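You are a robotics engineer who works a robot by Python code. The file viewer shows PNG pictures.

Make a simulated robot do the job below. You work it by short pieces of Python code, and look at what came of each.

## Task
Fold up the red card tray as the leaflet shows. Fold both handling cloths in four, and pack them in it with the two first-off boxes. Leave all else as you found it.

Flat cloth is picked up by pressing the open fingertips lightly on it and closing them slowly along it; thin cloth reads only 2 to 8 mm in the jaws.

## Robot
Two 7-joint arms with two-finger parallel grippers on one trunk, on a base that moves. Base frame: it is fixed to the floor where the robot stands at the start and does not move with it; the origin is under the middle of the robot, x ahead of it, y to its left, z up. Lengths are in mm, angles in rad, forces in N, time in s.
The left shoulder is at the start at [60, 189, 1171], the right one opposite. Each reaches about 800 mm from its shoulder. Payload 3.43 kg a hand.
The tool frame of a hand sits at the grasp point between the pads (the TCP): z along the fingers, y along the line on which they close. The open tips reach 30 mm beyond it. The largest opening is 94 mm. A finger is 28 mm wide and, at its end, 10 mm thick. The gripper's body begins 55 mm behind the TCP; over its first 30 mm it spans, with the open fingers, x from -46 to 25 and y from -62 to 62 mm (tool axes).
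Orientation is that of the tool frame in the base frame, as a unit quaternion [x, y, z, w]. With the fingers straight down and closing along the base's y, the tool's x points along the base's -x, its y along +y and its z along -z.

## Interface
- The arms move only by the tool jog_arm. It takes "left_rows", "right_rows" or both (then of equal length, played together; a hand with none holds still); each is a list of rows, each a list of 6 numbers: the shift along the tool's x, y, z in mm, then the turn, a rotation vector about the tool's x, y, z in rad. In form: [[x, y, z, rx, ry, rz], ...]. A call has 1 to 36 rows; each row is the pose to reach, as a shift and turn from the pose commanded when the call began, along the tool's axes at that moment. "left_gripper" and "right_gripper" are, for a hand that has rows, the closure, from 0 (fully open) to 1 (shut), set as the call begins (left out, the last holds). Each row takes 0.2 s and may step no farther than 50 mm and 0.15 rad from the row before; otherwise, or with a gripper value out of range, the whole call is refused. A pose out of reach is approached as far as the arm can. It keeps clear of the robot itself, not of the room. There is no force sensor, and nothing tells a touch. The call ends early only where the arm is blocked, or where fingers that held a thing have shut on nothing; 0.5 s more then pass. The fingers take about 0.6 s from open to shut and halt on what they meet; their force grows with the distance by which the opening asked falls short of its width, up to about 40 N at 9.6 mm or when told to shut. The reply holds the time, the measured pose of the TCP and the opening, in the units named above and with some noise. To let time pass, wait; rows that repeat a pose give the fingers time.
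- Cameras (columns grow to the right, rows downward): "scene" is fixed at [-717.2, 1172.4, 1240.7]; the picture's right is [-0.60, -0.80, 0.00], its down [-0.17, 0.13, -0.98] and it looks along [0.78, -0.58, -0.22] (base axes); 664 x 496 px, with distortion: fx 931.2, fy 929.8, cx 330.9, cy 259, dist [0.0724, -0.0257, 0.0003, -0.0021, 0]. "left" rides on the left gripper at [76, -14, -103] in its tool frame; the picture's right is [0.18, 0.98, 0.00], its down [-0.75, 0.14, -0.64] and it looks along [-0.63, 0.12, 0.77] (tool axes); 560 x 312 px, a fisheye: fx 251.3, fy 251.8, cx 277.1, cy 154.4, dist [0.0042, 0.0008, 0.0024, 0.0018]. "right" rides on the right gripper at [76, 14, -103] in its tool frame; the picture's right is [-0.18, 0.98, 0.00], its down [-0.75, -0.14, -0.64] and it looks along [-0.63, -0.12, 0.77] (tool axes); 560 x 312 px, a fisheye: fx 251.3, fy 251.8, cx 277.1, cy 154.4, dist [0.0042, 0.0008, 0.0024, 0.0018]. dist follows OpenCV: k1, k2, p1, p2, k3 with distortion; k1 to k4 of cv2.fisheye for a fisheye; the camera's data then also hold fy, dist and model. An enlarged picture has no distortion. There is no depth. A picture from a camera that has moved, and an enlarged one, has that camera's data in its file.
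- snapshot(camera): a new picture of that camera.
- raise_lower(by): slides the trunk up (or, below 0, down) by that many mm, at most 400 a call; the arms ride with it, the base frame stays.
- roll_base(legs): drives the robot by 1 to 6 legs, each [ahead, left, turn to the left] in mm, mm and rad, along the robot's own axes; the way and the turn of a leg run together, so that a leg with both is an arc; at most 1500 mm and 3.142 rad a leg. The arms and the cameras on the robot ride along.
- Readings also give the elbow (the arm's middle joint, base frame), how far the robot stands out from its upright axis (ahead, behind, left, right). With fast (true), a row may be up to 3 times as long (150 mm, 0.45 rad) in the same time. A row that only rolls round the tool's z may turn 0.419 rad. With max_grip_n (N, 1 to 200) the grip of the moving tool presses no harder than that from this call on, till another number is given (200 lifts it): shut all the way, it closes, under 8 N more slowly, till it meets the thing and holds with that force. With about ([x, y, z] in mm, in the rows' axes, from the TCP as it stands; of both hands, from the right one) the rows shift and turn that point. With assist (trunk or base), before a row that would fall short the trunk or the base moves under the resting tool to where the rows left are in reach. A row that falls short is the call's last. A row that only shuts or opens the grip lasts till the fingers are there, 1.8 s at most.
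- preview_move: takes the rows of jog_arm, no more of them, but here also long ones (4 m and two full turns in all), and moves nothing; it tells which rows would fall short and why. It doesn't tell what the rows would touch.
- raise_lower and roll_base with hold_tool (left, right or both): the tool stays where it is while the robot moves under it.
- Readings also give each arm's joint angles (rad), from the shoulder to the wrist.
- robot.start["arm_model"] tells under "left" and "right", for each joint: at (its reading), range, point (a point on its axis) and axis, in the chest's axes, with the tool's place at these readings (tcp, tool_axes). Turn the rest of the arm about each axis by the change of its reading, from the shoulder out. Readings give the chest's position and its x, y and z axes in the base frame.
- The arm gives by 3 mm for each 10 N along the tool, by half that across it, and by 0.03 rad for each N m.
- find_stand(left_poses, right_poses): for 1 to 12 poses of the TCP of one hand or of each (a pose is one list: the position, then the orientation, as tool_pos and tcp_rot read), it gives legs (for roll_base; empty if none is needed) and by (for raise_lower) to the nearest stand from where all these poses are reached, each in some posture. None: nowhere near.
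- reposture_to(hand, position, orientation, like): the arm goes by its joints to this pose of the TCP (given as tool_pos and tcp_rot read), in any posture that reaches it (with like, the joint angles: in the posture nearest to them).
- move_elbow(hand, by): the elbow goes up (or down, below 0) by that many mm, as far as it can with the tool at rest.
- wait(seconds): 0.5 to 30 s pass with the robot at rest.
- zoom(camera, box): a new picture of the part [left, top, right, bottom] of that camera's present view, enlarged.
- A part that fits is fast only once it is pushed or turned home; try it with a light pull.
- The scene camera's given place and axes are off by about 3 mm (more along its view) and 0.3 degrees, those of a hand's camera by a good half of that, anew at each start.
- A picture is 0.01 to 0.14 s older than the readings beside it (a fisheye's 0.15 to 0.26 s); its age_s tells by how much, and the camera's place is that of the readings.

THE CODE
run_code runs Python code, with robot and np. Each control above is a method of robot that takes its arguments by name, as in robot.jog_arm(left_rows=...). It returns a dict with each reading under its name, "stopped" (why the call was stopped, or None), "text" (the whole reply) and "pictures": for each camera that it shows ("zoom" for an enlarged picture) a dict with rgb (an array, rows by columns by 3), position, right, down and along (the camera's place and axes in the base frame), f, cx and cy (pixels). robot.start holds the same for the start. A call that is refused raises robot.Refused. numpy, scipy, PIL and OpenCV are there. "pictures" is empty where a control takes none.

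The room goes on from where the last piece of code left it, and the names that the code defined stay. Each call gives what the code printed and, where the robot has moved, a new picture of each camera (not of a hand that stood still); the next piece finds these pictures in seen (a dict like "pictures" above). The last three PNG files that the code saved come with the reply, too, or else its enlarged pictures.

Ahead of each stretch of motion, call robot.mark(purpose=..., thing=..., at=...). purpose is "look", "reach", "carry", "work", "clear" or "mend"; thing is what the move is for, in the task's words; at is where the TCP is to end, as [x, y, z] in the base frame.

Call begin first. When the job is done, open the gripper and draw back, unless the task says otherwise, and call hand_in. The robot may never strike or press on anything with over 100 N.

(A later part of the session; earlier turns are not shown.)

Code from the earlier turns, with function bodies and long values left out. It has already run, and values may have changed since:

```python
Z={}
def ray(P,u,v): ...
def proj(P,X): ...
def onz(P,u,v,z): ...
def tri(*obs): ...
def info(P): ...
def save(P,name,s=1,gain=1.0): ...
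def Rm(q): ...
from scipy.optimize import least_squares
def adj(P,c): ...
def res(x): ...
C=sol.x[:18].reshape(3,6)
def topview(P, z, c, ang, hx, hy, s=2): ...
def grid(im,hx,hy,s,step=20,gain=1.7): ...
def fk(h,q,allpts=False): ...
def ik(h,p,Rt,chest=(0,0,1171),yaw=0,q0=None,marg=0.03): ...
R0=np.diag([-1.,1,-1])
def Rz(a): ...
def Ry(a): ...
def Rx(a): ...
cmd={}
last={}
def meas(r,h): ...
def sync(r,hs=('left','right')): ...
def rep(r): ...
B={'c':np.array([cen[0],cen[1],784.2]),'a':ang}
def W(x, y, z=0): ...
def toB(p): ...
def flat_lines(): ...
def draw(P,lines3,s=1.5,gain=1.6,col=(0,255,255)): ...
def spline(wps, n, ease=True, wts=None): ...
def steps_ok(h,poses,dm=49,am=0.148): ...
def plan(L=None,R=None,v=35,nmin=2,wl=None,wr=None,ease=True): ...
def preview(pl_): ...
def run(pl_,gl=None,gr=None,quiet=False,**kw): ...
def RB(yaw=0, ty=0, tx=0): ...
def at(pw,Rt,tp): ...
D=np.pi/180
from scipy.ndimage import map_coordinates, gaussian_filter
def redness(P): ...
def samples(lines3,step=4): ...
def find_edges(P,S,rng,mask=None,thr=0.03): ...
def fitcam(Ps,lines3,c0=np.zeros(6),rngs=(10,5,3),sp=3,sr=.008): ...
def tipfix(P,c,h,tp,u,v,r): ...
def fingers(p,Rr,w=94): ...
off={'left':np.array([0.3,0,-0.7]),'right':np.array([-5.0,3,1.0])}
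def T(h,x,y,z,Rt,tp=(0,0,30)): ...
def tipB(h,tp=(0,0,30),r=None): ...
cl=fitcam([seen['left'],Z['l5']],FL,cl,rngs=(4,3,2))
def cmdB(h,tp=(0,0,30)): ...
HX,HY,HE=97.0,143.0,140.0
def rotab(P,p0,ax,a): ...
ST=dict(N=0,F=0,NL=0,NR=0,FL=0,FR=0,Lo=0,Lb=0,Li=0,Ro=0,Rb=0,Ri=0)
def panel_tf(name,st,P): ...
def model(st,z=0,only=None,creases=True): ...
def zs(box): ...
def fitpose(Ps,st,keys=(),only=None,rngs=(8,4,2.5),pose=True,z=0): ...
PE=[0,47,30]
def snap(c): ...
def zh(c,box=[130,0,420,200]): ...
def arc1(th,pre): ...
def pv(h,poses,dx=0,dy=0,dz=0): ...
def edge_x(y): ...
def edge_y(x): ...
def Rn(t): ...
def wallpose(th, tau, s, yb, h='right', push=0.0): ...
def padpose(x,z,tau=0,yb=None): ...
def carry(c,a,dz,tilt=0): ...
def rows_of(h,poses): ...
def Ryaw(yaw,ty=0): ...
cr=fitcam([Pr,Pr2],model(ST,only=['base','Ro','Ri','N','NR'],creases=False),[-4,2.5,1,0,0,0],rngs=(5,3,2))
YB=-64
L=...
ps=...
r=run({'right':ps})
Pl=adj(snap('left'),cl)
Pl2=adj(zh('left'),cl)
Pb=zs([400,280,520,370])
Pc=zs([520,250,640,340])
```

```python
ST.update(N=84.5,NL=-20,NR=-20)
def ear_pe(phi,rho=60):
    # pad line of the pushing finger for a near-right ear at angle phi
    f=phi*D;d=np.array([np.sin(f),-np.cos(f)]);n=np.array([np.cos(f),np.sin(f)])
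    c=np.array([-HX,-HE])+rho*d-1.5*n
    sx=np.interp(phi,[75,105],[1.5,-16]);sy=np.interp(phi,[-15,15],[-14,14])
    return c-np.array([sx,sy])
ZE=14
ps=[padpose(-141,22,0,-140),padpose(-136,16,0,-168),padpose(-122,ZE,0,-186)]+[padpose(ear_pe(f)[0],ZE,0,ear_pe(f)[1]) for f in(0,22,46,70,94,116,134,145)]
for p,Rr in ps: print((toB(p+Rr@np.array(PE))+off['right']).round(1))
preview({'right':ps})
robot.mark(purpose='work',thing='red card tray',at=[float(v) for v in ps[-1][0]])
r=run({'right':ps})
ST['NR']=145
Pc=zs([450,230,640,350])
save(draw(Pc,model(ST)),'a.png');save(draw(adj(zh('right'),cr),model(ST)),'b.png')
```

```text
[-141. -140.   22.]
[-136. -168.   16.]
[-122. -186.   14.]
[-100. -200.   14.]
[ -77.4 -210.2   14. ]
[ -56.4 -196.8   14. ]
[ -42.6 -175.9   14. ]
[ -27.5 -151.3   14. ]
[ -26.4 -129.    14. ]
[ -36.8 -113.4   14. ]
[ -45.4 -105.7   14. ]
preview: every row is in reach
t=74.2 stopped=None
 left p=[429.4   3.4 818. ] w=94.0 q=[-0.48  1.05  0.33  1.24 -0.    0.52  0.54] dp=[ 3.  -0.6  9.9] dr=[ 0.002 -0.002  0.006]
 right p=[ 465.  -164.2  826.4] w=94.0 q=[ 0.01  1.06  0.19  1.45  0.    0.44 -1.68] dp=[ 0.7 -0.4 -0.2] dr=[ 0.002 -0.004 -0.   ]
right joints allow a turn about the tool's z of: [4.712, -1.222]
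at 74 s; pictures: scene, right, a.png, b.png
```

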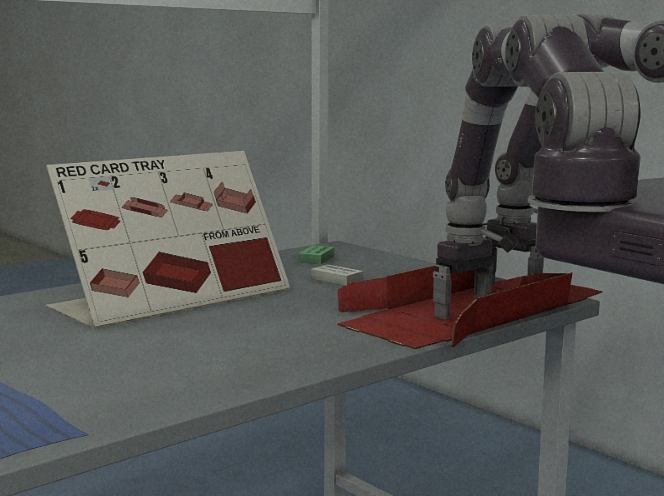

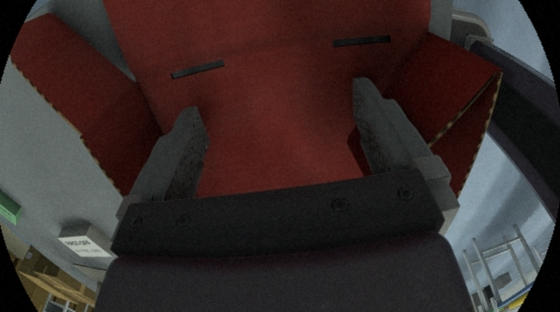

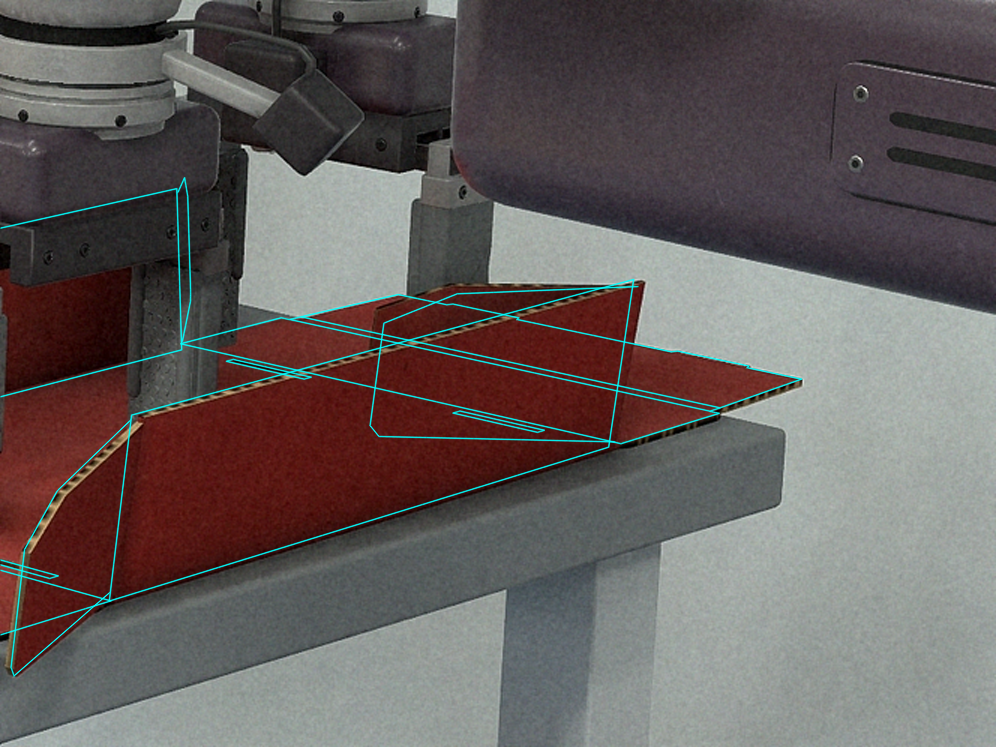

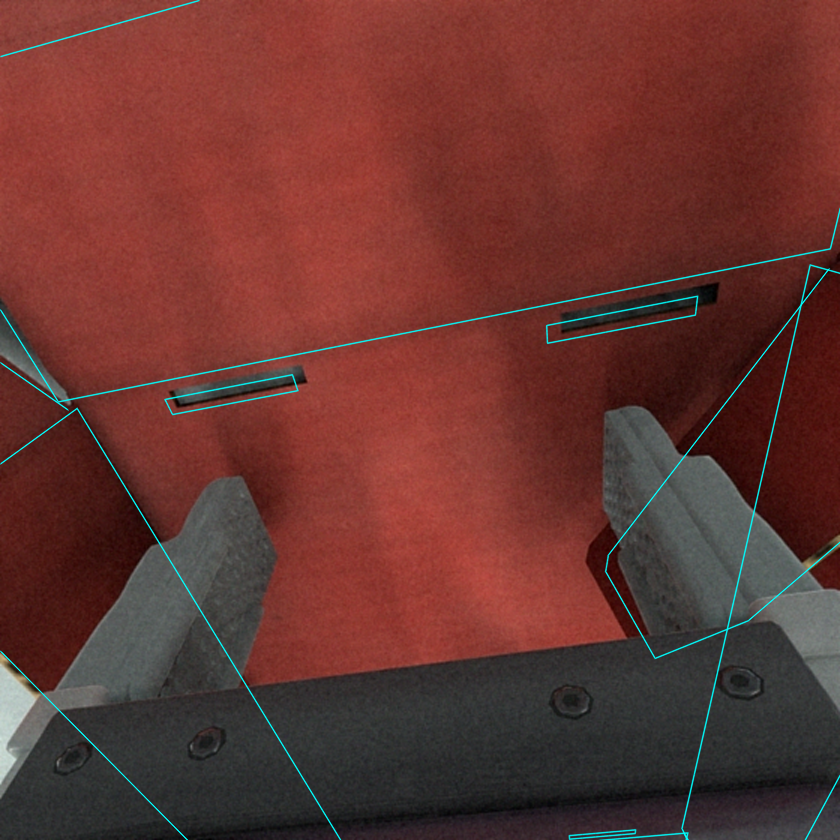

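```python
r=last['r']
Pr=snap('right');Pr2=zh('right')
cr=fitcam([Pr,Pr2],model(ST,only=['base','Ro'],creases=False),[-1,0.5,2,0,0,0],rngs=(4,3,2))
tipfix(Pr2,cr,'right',[14,47,30],403,275,r);tipfix(Pr2,cr,'right',[14,-47,30],161,319,r)
save(draw(adj(Pr,cr),model(ST),2),'a.png')
PF=[0,-47,30]
def farpose(x,y,z,tau=0): return T('right',x,y,z,Rn(tau),PF)
ps=[padpose(ear_pe(f)[0],z,0,ear_pe(f)[1]) for f,z in((128,15),(100,18),(72,26))]+[farpose(62,-188,50,2),farpose(88,-184,74,5),farpose(120,-172,80,8),farpose(146,-164,72,10),farpose(150,-162,48,10),farpose(148,-163,28,10)]
for p,Rr in ps: print((toB(p+Rr@np.array(PE))+off['right']).round(1),(toB(p+Rr@np.array(PF))+off['right']).round(1))
preview({'right':ps})
```

```text
fit [-1.091  2.248  1.527  0.     0.002 -0.001] n 66 med 0.25
right [14, 47, 30] told [ -39.3 -123.2   12. ] seen [ -41.3 -121.1   13.7]
right [14, -47, 30] told [  54.7 -123.2   12.4] seen [  54.2 -120.6   14.2]
[ -32.8 -118.2   15. ] [  61.2 -118.2   15. ]
[ -24.6 -145.1   18. ] [  69.4 -145.1   18. ]
[ -41.9 -174.    26. ] [  52.1 -174.    26. ]
[ -31.9 -188.    46.7] [  62. -188.   50.]
[  -5.6 -184.    65.8] [  88. -184.   74.]
[  26.9 -172.    66.9] [ 120. -172.   80.]
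[  53.4 -164.    55.7] [ 146. -164.   72.]
[  57.4 -162.    31.7] [ 150. -162.   48.]
[  55.4 -163.    11.7] [ 148. -163.   28.]
preview: every row is in reach
at 74 s; pictures: scene, a.png
```

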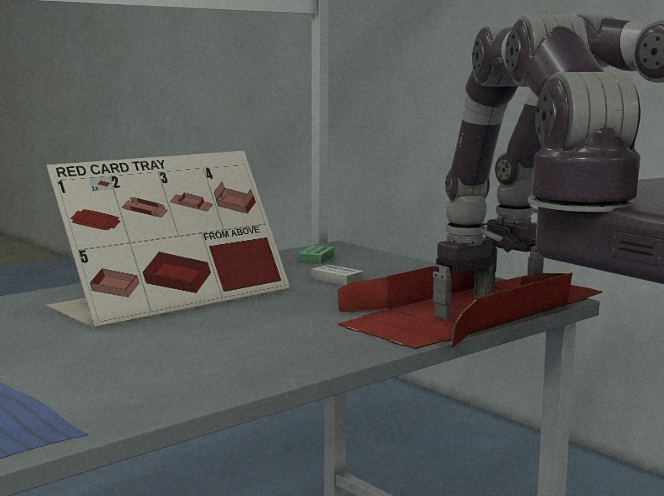

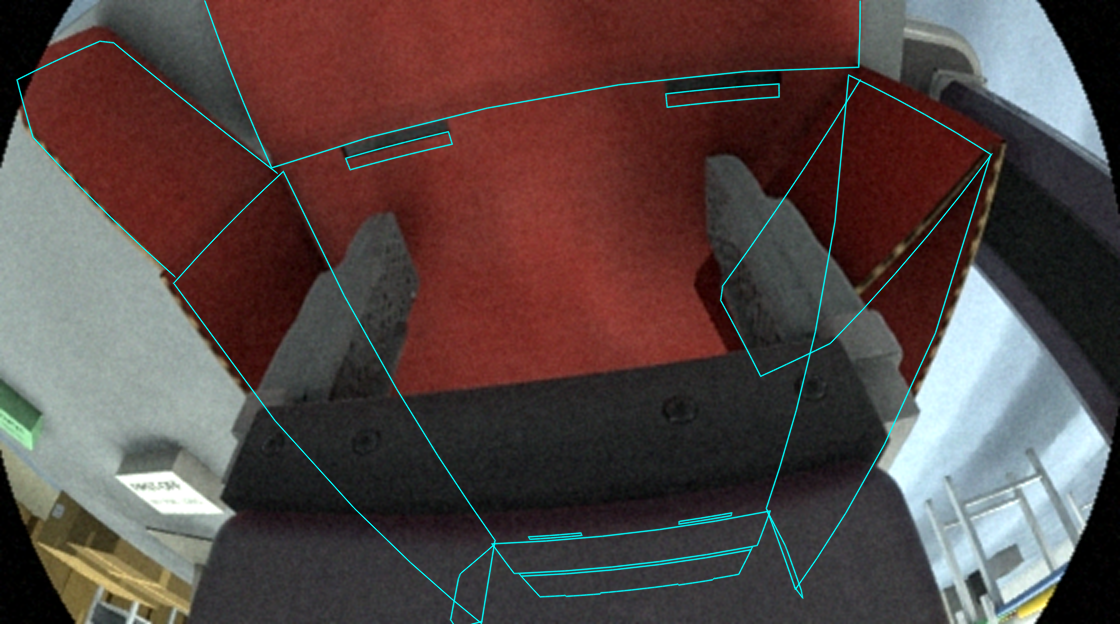

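```python
CEN={'N':(-128,0),'F':(128,0),'NL':(-125,180),'NR':(-125,-180),'FL':(125,180),'FR':(125,-180),'Lo':(0,175),'Ro':(0,-175),'Li':(0,243),'Ri':(0,-243)}
def msamples(st,only,z=0,step=4.0001):
    S=[]
    for n in only:
        for l in model(st,z,[n],False):
            c=l[:-1].mean(0) if n=='base' else W(*panel_tf(n,st,[CEN[n]+(z,)])[0])
            for s in samples([l],step):
                v=c-s[:3];v-=s[3:]*(v@s[3:]);v/=np.linalg.norm(v)
                S.append(np.r_[s,-v if n=='base' else v])
    return np.array(S)
def find_edges(P,S,rng,mask=None,thr=0.02):
    red=redness(P);uv=proj(P,S[:,:3]);uv2=proj(P,S[:,:3]+S[:,3:6]*.5);t=uv2-uv;t/=np.linalg.norm(t,axis=1)[:,None]+1e-9
    n=np.stack([-t[:,1],t[:,0]],1);H,Wd=red.shape
    pol=S.shape[1]>6
    if pol: n*=np.sign(((proj(P,S[:,:3]+S[:,6:9]*.5)-uv)*n).sum(1))[:,None]
    ok=(uv[:,0]>rng+2)&(uv[:,0]<Wd-rng-3)&(uv[:,1]>rng+2)&(uv[:,1]<H-rng-3)&((S[:,:3]-P['position'])@P['along']>5)
    out=[];ds=np.arange(-rng,rng+.01,.25)
    for i in np.where(ok)[0]:
        q=uv[i]+ds[:,None]*n[i];v=map_coordinates(red,[q[:,1],q[:,0]],order=1);g=gaussian_filter(np.gradient(v,.25),2)
        if not pol: g=np.abs(g)
        j=np.argmax(g*np.exp(-.5*(ds/(rng*1.2))**2))
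        if g[j]>thr and 0<j<len(ds)-1: out.append((i,q[j],n[i]))
    return out
def fitcam(Ps,only,c0=np.zeros(6),rngs=(10,5,3),sp=3,sr=.008,z=0):
    S=msamples(ST,only,z,2.5);c=np.array(c0,float)
    for rg in rngs:
        E=[find_edges(adj(P,c),S,max(2,rg*P['f']/300)) for P in Ps]
        def f(c):
            r=[]
            for P,e in zip(Ps,E):
                if e: r.append(((proj(adj(P,c),S[[x[0] for x in e],:3])-np.array([x[1] for x in e]))*np.array([x[2] for x in e])).sum(1))
            return np.r_[np.concatenate(r),2*(c[:3]-c0[:3])/sp,2*c[3:]/sr]
        s=least_squares(f,c,loss='cauchy',f_scale=0.8,x_scale=[1,1,1,.003,.003,.003]);c=s.x
    print('fit',c.round(4),'n',len(s.fun),'med',np.median(np.abs(s.fun)).round(2))
    return c
def fitpose(Ps,st,keys=(),only=None,rngs=(8,4,2.5),pose=True,z=0):
    a0=B['a'];c0=B['c'].copy();st0=dict(st);x=np.zeros(3+len(keys))
    def setx(x):
        B['c']=c0+[x[0],x[1],0];B['a']=a0+x[2]*D
        for i,k in enumerate(keys): st[k]=float(st0[k]+x[3+i])
        return msamples(st,only,z)
    for rg in rngs:
        S=setx(x);E=[find_edges(P,S,rg) for P in Ps]
        def f(x):
            S=setx(x);r=[]
            for P,e in zip(Ps,E):
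                if e: r.append(((proj(P,S[[q[0] for q in e],:3])-np.array([q[1] for q in e]))*np.array([q[2] for q in e])).sum(1))
            return np.r_[np.concatenate(r),x[:3]*(0.05 if pose else 1e3),x[3:]*0.02]
        s=least_squares(f,x,loss='cauchy',f_scale=0.8);x=s.x
    setx(x);print('moved',x[:3].round(2),{k:round(st[k],1) for k in keys},'n',len(s.fun),'med',np.median(np.abs(s.fun)).round(2))
cr=fitcam([Pr,Pr2],['base','Ro'],np.array([-2,5.,2,0,0,0]),rngs=(6,3,2))
tipfix(Pr2,cr,'right',[14,47,30],403,275,r);tipfix(Pr2,cr,'right',[14,-47,30],161,319,r)
save(draw(adj(Pr,cr),model(ST),2),'a.png')
```

```text
fit [-1.12   4.574  1.15   0.013  0.002 -0.001] n 170 med 0.44
right [14, 47, 30] told [ -39.3 -123.2   12. ] seen [ -41.1 -117.2   14. ]
right [14, -47, 30] told [  54.7 -123.2   12.4] seen [  54.5 -116.7   14.6]
at 74 s; pictures: a.png
```

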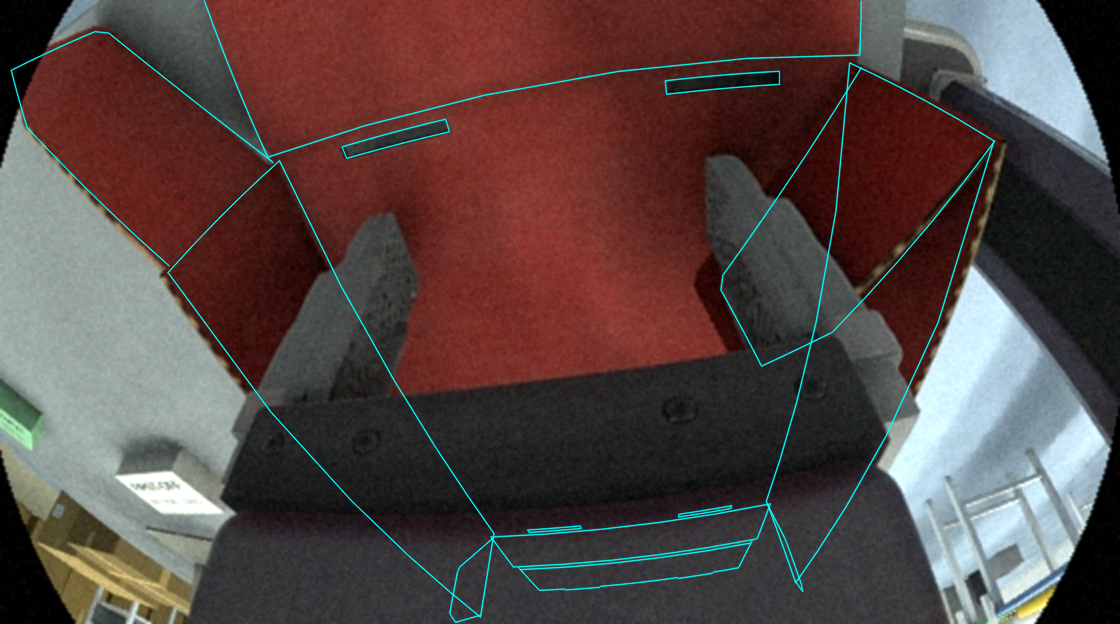

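```python
off['right']=np.array([-1.0,6.0,1.6])
ps=[padpose(ear_pe(f)[0],z,0,ear_pe(f)[1]) for f,z in((128,15),(100,18),(72,26))]+[farpose(58,-192,50,2),farpose(86,-188,74,5),farpose(120,-172,80,8),farpose(146,-164,72,10),farpose(150,-162,48,10),farpose(148,-163,28,10)]
robot.mark(purpose='reach',thing='red card tray',at=[float(v) for v in ps[-1][0]])
r=run({'right':ps})
ST['NR']=60
Pc=zs([450,230,640,350])
save(draw(Pc,model(ST)),'a.png');save(draw(adj(snap('right'),cr),model(ST),2),'b.png')
```

```text
t=76.5 stopped=None
 left p=[429.4   3.4 818. ] w=94.0 q=[-0.48  1.05  0.33  1.24 -0.    0.52  0.54] dp=[ 3.  -0.6  9.9] dr=[ 0.002 -0.002  0.006]
 right p=[ 561.2 -214.7  831.8] w=94.0 q=[ 0.11  1.25  0.09  1.12  0.06  0.52 -1.84] dp=[ 0.9  0.2 -0.2] dr=[-0.003  0.001  0.003]
right joints allow a turn about the tool's z of: [4.887, -1.047]
at 77 s; pictures: scene, right, a.png, b.png
```

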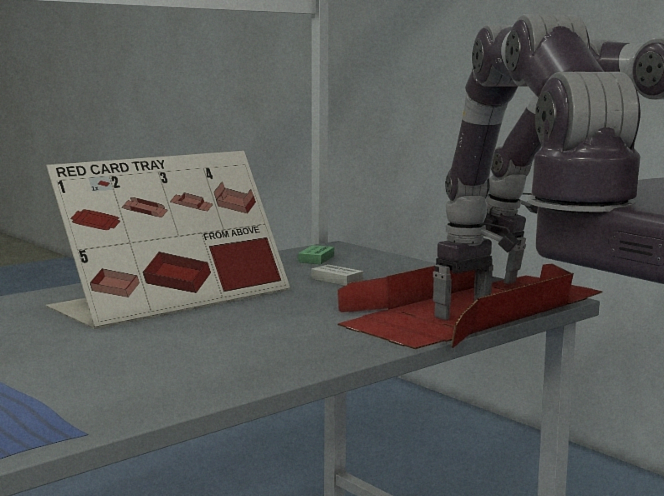

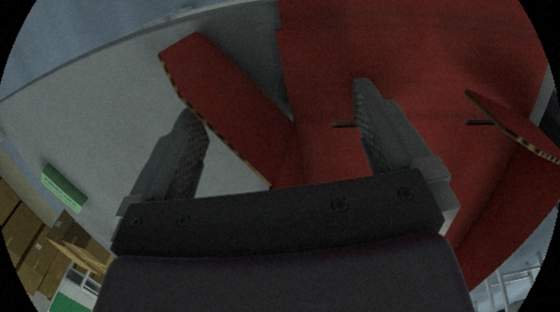

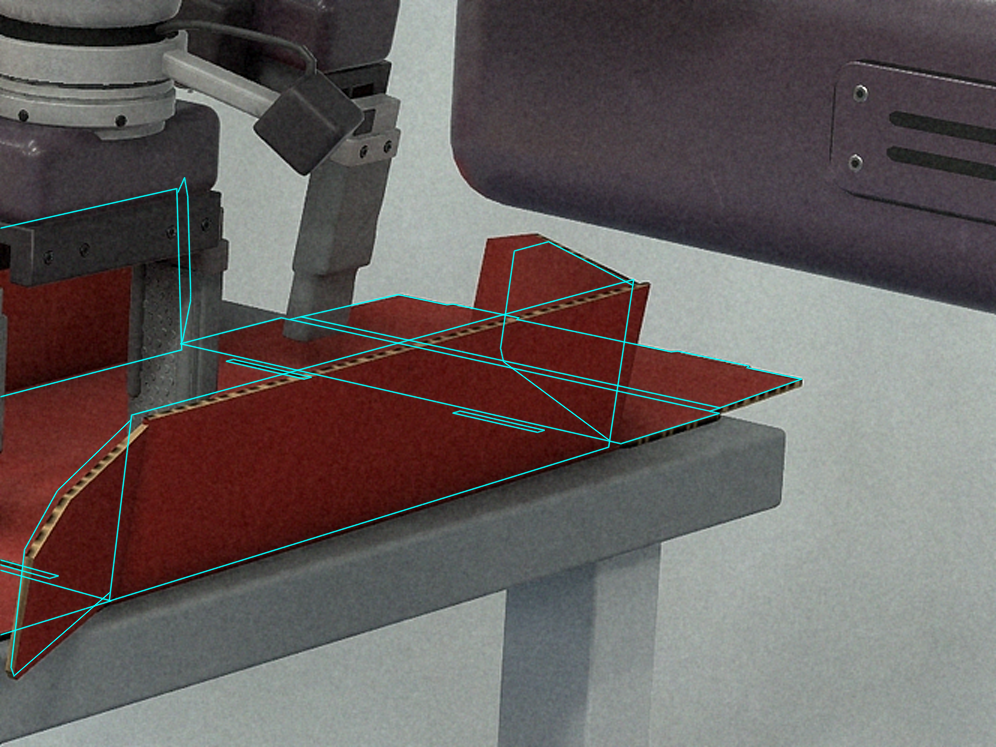

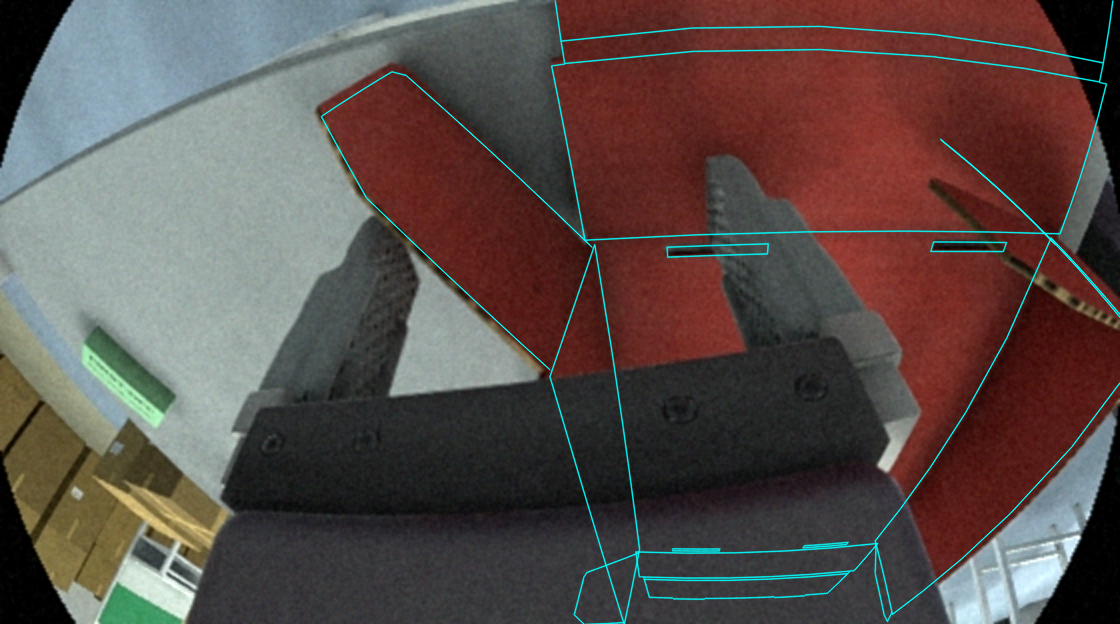

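```python
ST.update(N=81,NR=70)
fitpose([Pc,zs([400,280,520,370])],ST,keys=('N','NR'),pose=False,only=['N','NL','NR'],rngs=(12,6,3),z=-3)
path=[(130,-175,25,8),(112,-192,21,5),(94,-204,17,2),(75,-208,15,0),(57,-197,14,0),(50,-178,14,0),(50,-155,14,0),(50,-133,14,0),(50,-114,14,0),(50,-101,14,0)]
ps=[farpose(*p) for p in path]
preview({'right':ps})
robot.mark(purpose='work',thing='red card tray',at=[float(v) for v in ps[-1][0]])
r=run({'right':ps})
ST.update(NR=145,FR=150)
Pc=zs([450,230,640,350])
save(draw(Pc,model(ST)),'a.png');save(draw(adj(snap('right'),cr),model(ST),2),'b.png')
```

```text
moved [ 0.  0. -0.] {'N': 81.2, 'NR': 71.2} n 197 med 0.26
preview: every row is in reach
t=78.9 stopped=None
 left p=[429.4   3.4 818. ] w=94.0 q=[-0.48  1.05  0.33  1.24 -0.    0.52  0.54] dp=[ 3.  -0.6  9.9] dr=[ 0.002 -0.002  0.006]
 right p=[ 461.8 -162.1  825.4] w=94.0 q=[ 0.    1.03  0.24  1.43  0.    0.43 -1.68] dp=[ 0.6  0.3 -1.2] dr=[ 0.    -0.006  0.004]
right joints allow a turn about the tool's z of: [4.712, -1.222]
at 79 s; pictures: scene, right, a.png, b.png
```

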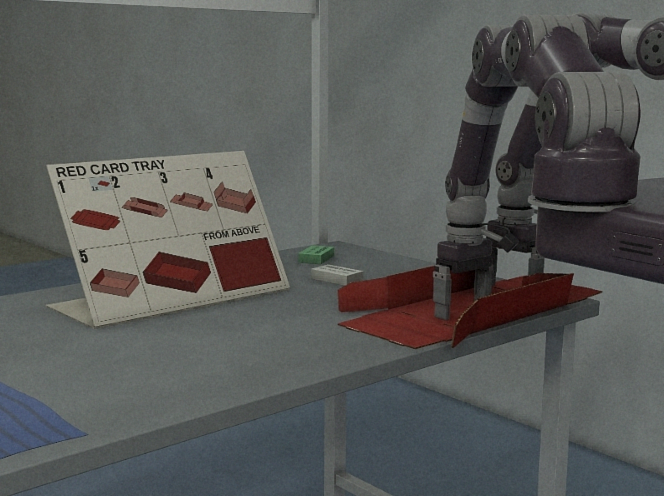

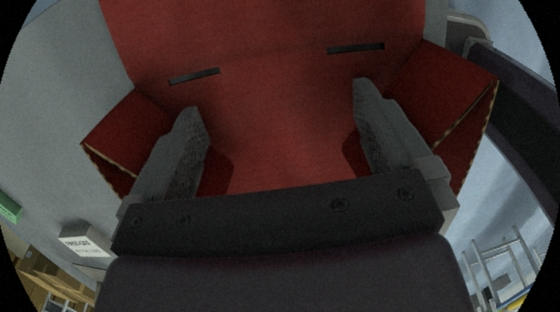

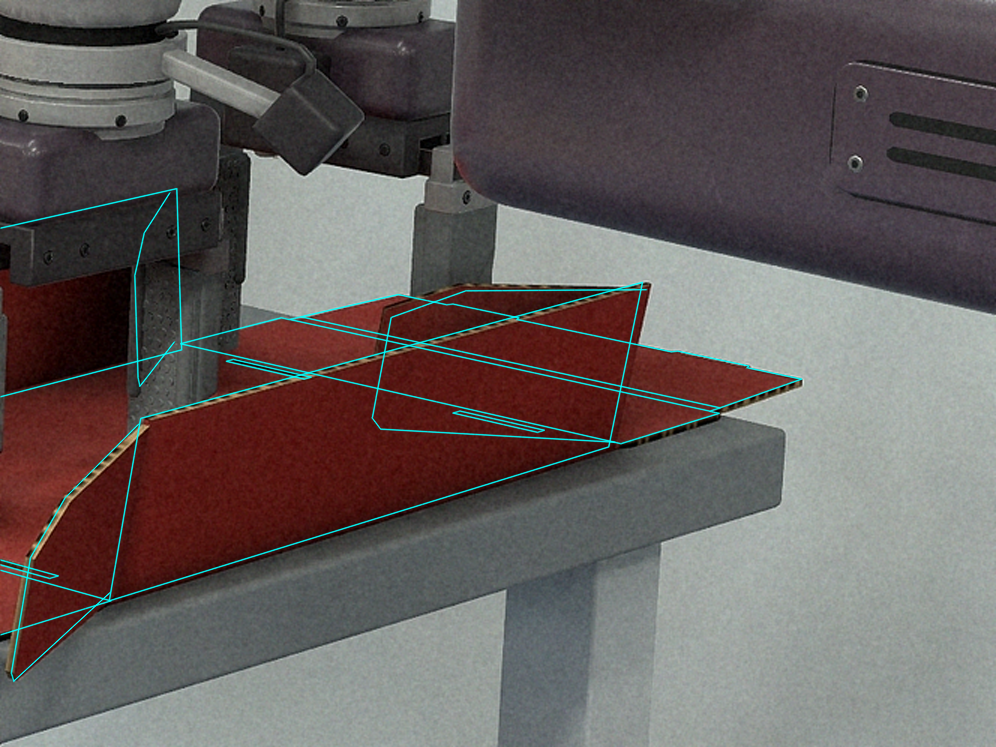

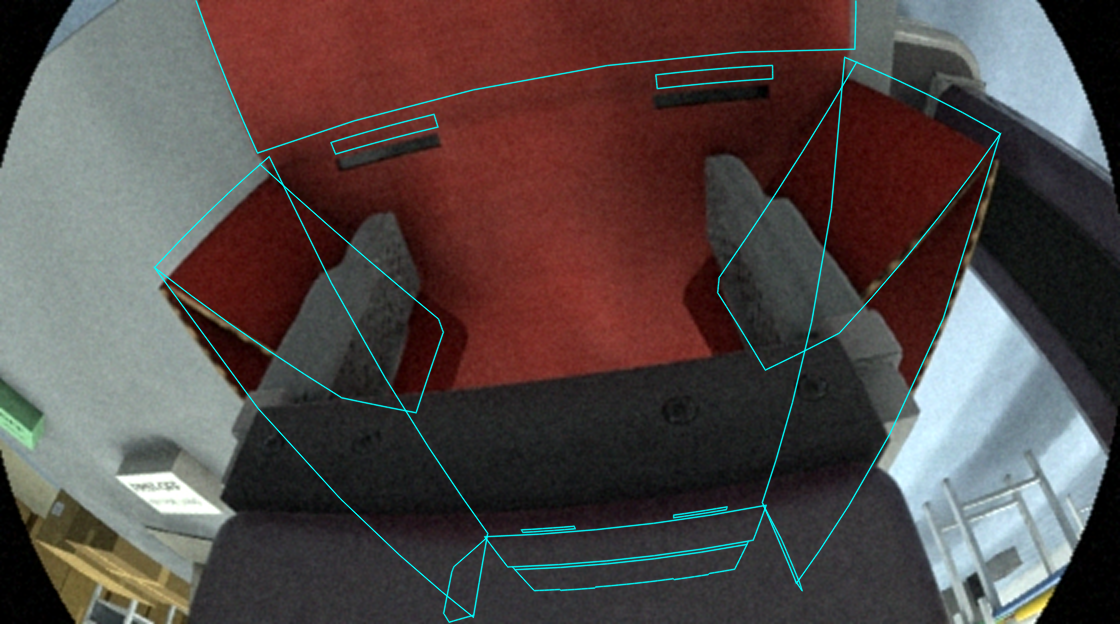

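```python
r=robot.wait(seconds=1.5);last['r']=r
Pr=snap('right');Pr2=zh('right')
cr=fitcam([Pr,Pr2],['base','Ro'],np.array([-2,3.,1.5,0,0,0]),rngs=(8,3,2))
tipfix(Pr2,cr,'right',[14,47,30],403,275,r);tipfix(Pr2,cr,'right',[14,-47,30],161,319,r)
fitpose([adj(Pr,cr)],ST,keys=('N','F','NR','FR'),pose=False,only=['N','F','NR','FR'],rngs=(6,3),z=0)
save(draw(adj(Pr,cr),model(ST),2),'a.png')
```

```text
fit [-2.037  3.433  1.716  0.021  0.004 -0.   ] n 167 med 0.33
right [14, 47, 30] told [ -42.2 -121.5   12.2] seen [ -45.1 -115.3   15.5]
right [14, -47, 30] told [  51.8 -121.7   12.2] seen [  50.4 -114.7   15.7]
moved [-0. -0. -0.] {'N': 76.3, 'F': 84.0, 'NR': 138.3, 'FR': 143.7} n 95 med 0.85
at 80 s; pictures: scene, a.png
```

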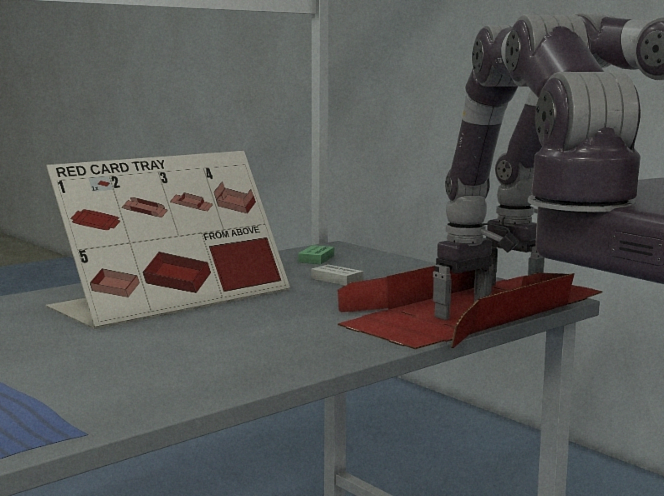

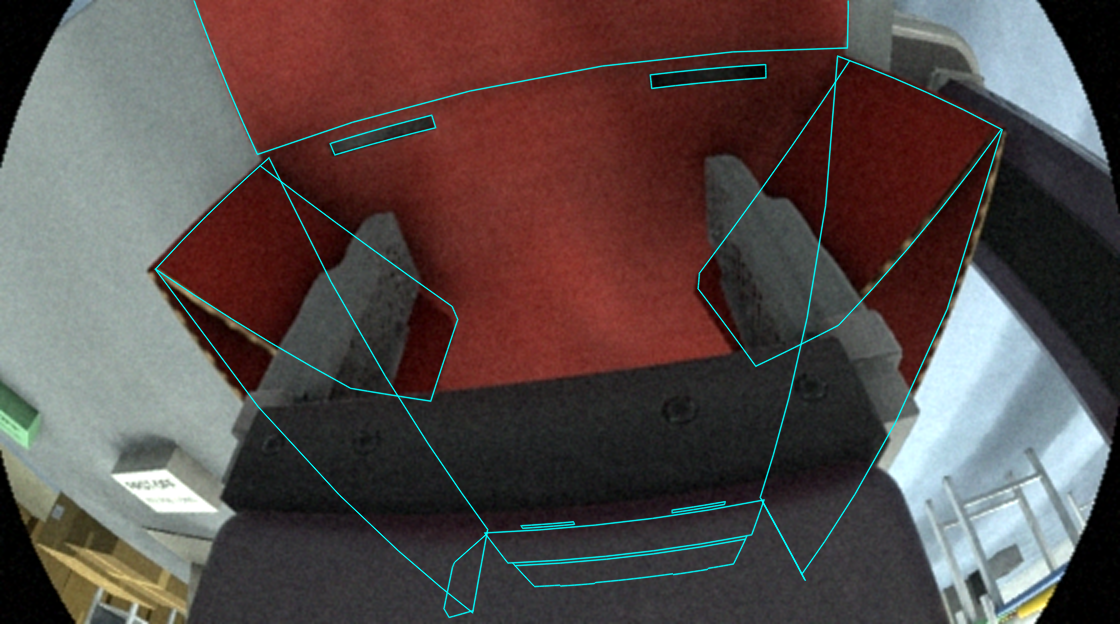

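```python
off['right']=np.array([-2.0,6.3,1.6])
ps=[farpose(*p) for p in[(49,-112,14,0),(48,-136,16,0),(47,-165,22,0),(47,-195,32,0),(47,-215,40,0),(47,-222,43,0)]]
robot.mark(purpose='clear',thing='red card tray',at=[float(v) for v in ps[-1][0]])
r=run({'right':ps})
Pr=snap('right');ST.update(NR=80,FR=78,N=80,F=85)
Pl=adj(snap('left'),cl)
save(draw(adj(Pr,cr),model(ST),2),'a.png');save(draw(Pl,model(ST),2),'b.png')
Pc=zs([450,230,640,350]);save(draw(Pc,model(ST)),'c.png')
print('room wall',[onz(adj(Z['e2'],C[2]),u/1.5,v/1.5,0).round() for u,v in[(0,82),(150,250),(300,418)]])
```

```text
t=82.8 stopped=None
 left p=[429.4   3.4 818. ] w=94.0 q=[-0.48  1.05  0.33  1.24 -0.    0.52  0.54] dp=[ 3.  -0.6  9.9] dr=[ 0.002 -0.002  0.006]
 right p=[ 471.1 -282.5  855.1] w=94.0 q=[ 0.26  1.03  0.19  1.36 -0.01  0.56 -1.92] dp=[ 0.   0.8 -0.5] dr=[-0.004  0.001 -0.001]
right joints allow a turn about the tool's z of: [4.887, -1.047]
room wall [array([ -373., -1278.,     0.]), array([   10., -1238.,     0.]), array([  938., -1142.,     0.])]
at 83 s; pictures: scene, right, a.png, b.png, c.png
```

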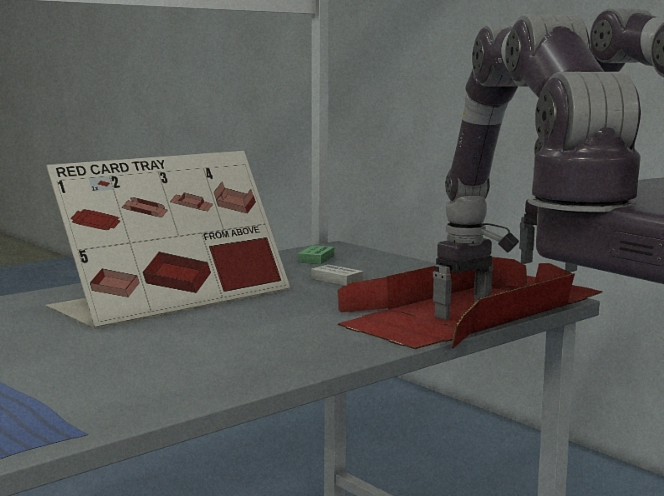

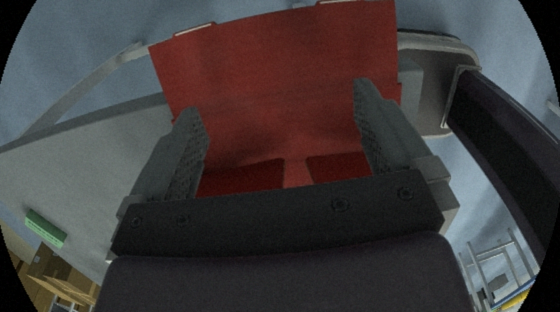

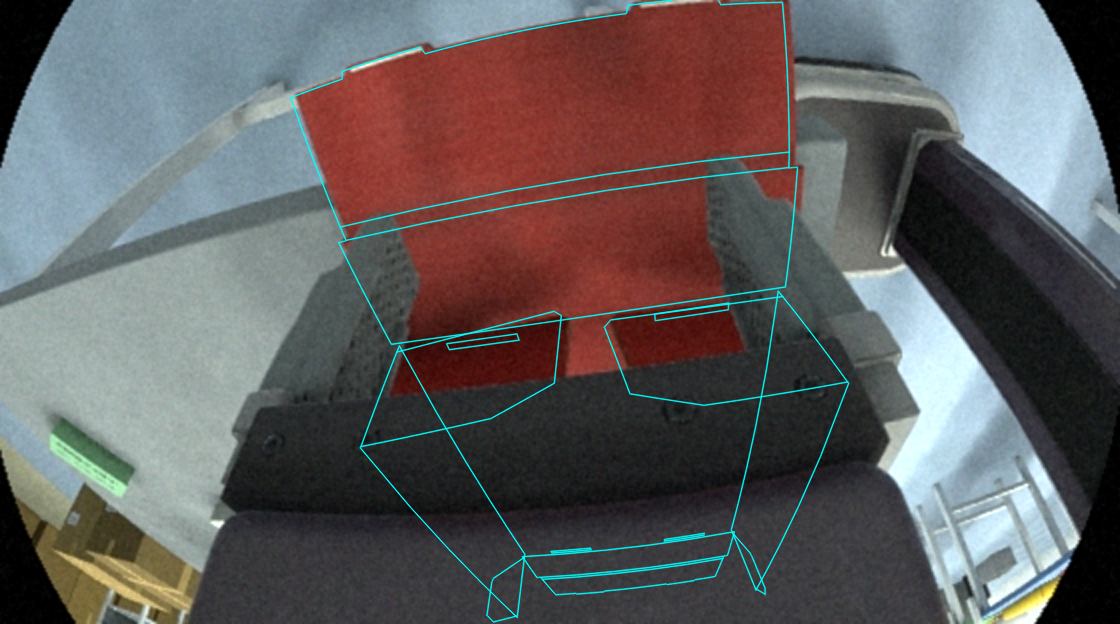

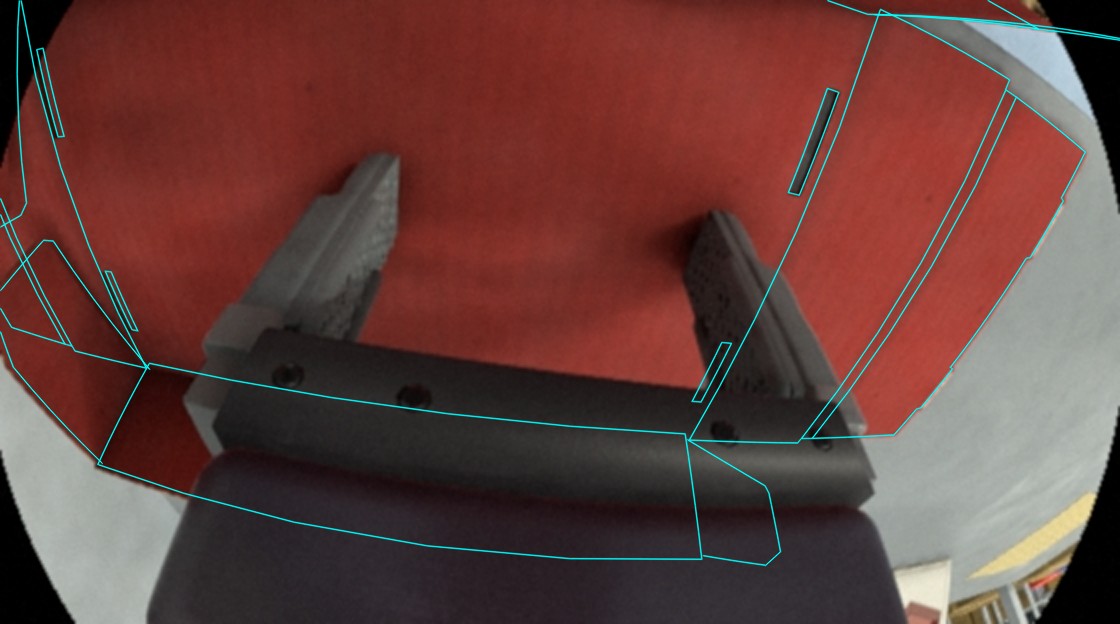

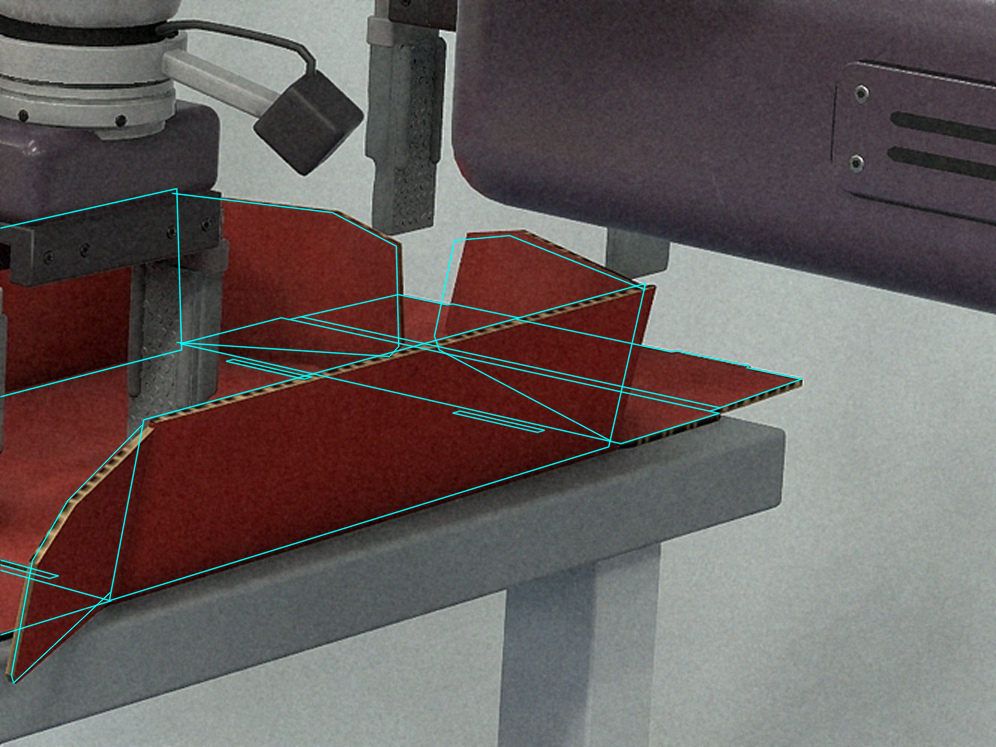

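```python
ST.update(NR=76,FR=77)
robot.mark(purpose='reach',thing='red card tray',at=[float(v) for v in cmd['right'][0]])
r=robot.roll_base(legs=[[110,-40,0]],hold_tool='both')
rep(r);print(r['chest position'],r['chest axes']);sync(r)
Pl=adj(snap('left'),cl);Pl2=adj(zh('left'),cl)
fitpose([Pl,Pl2],ST,rngs=(8,5,3,2),only=['base','Lo','Li']);print(B,tipB('left'))
Pr=snap('right');Pr2=zh('right')
cr=fitcam([Pr,Pr2],['Ro','Ri'],np.array([-2,5.,1.5,0,0,0]),rngs=(8,3,2))
tipfix(Pr2,cr,'right',[14,47,30],403,275,r);tipfix(Pr2,cr,'right',[14,-47,30],161,319,r)
save(draw(adj(Pr,cr),model(ST),2),'a.png');save(draw(zs([320,220,640,380]),model(ST)),'b.png')
```

```text
t=85.7 stopped=None
 left p=[429.4   3.2 817.1] w=94.0 q=[-0.52  0.76  0.57  1.66 -0.    0.15  0.58] dp=[ 3.  -0.8  9. ] dr=[ 0.002 -0.002  0.004]
 right p=[ 471.5 -283.   855. ] w=94.0 q=[ 0.24  0.74  0.41  1.79  0.    0.21 -1.91] dp=[ 0.4  0.3 -0.6] dr=[ 0.001  0.001 -0.   ]
[67.7, -10.9, 1165.9] [[1.0, -0.0029, -0.0007], [0.0029, 1.0, 0.0013], [0.0007, -0.0013, 1.0]]
moved [-0.59 -0.86 -0.17] {} n 165 med 0.25
{'c': array([446.196, -57.119, 784.2  ]), 'a': np.float64(0.09470341258555819)} [-10.653  61.693   0.   ]
fit [-2.336  5.014  3.135  0.003  0.009 -0.005] n 239 med 0.25
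right [14, 47, 30] told [ -43.2 -241.4   40.8] seen [ -46.6 -235.8   44.5]
right [14, -47, 30] told [  50.8 -241.1   40.7] seen [  48.9 -235.4   44.1]
at 86 s; pictures: scene, a.png, b.png
```

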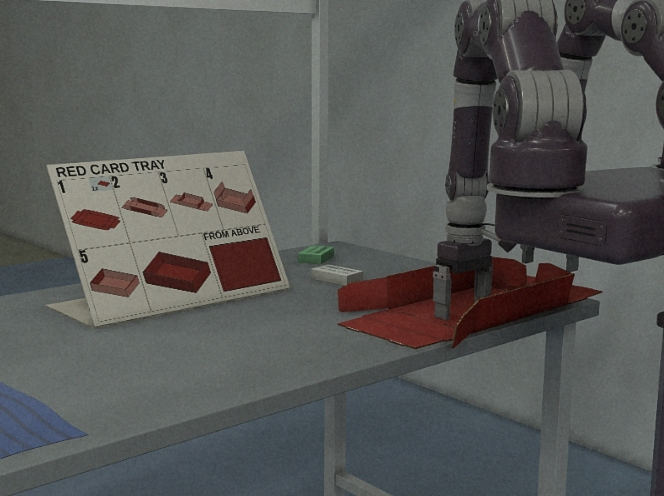

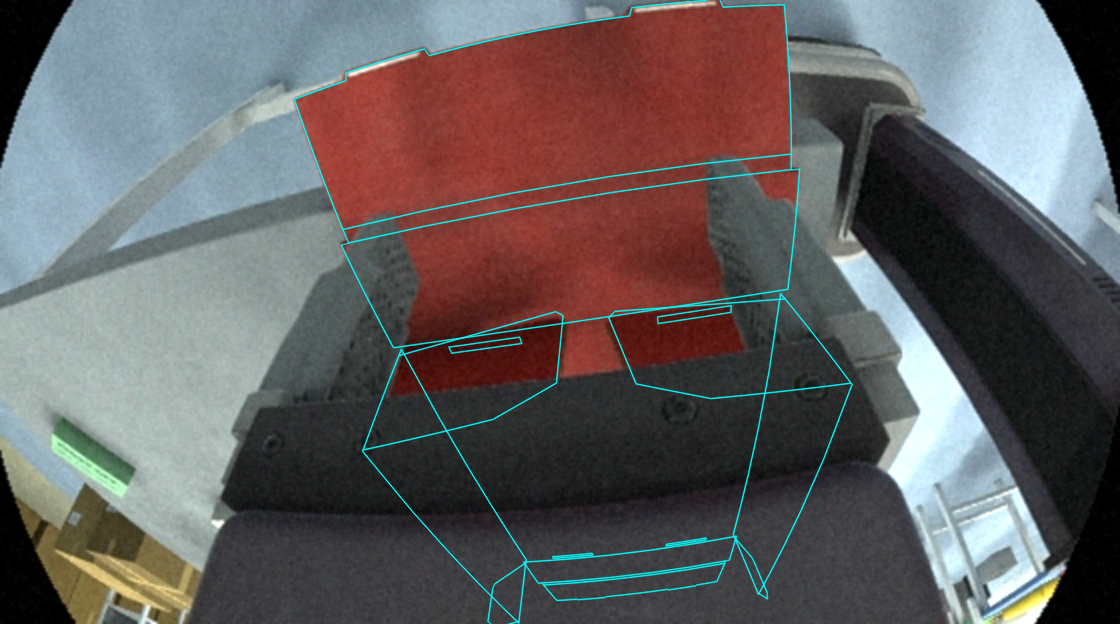

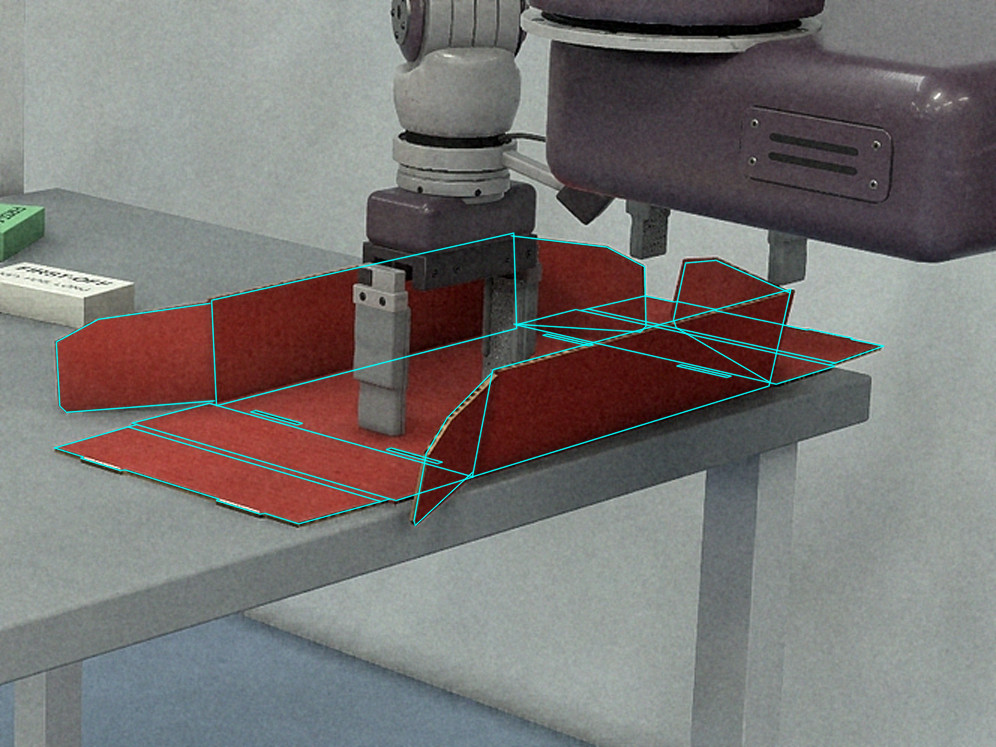

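```python
off['right']=np.array([-2.5,5.8,1.8])
def endpose(h,u,z,tau,w,x=0):
    # outer finger's pad edge at (u outward from the end crease, z), hand leaning outward by tau
    s=-1 if h=='right' else 1
    return T(h,x,s*(HY+u),z,RB(0,0,-s*tau*D),[0,s*w/2,30])
def from_ub(ub,tau,w): return (ub[0]+(w+10)*np.cos(tau*D),ub[1]-(w+10)*np.sin(tau*D))
WJ=40
def ubpose(h,u,z,tau,w=WJ): return endpose(h,*from_ub((u,z),tau,w),tau,w)
pR,RR_=cmd['right']
tl=(cmd['left'][0]+[0,0,-7],cmd['left'][1])
wp=[T('right',0,-262,42,Rz(B['a'])@Rx(12*D)@Rz(50*D)@R0),ubpose('right',146,8,36),ubpose('right',143,-22,50),ubpose('right',128,-28,50),ubpose('right',112,-28,50)]
pl_=plan(L=[tl],R=wp,v=30,wr=[150,200,60,25,25])
print(len(pl_['right']))
for p,Rr in pl_['right']:
    q=toB(p+Rr@np.array([0,WJ/2+10,30]))+off['right'];print(round(q[0]),round(-q[1]-HY),round(q[2]))
preview(pl_)
```

```text
20
-29 80 43
-29 82 43
-29 85 43
-29 88 44
-27 91 44
-26 95 45
-24 99 46
-22 105 47
-19 112 45
-16 121 41
-13 130 35
-9 138 28
-5 144 19
-1 146 10
0 145 -1
0 144 -15
0 142 -23
0 130 -28
0 120 -28
0 112 -28
preview: right hand would fall short: row 14, 15, 16, 17, 18, 19, 20 (row 14: joint 6 at its end (1 is at the shoulder); short by 11.0 mm and 0.122 rad; another posture of the arm reaches the last pose; with assist the robot looks for a place from which the rows are in reach)
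at 86 s; pictures: scene
```

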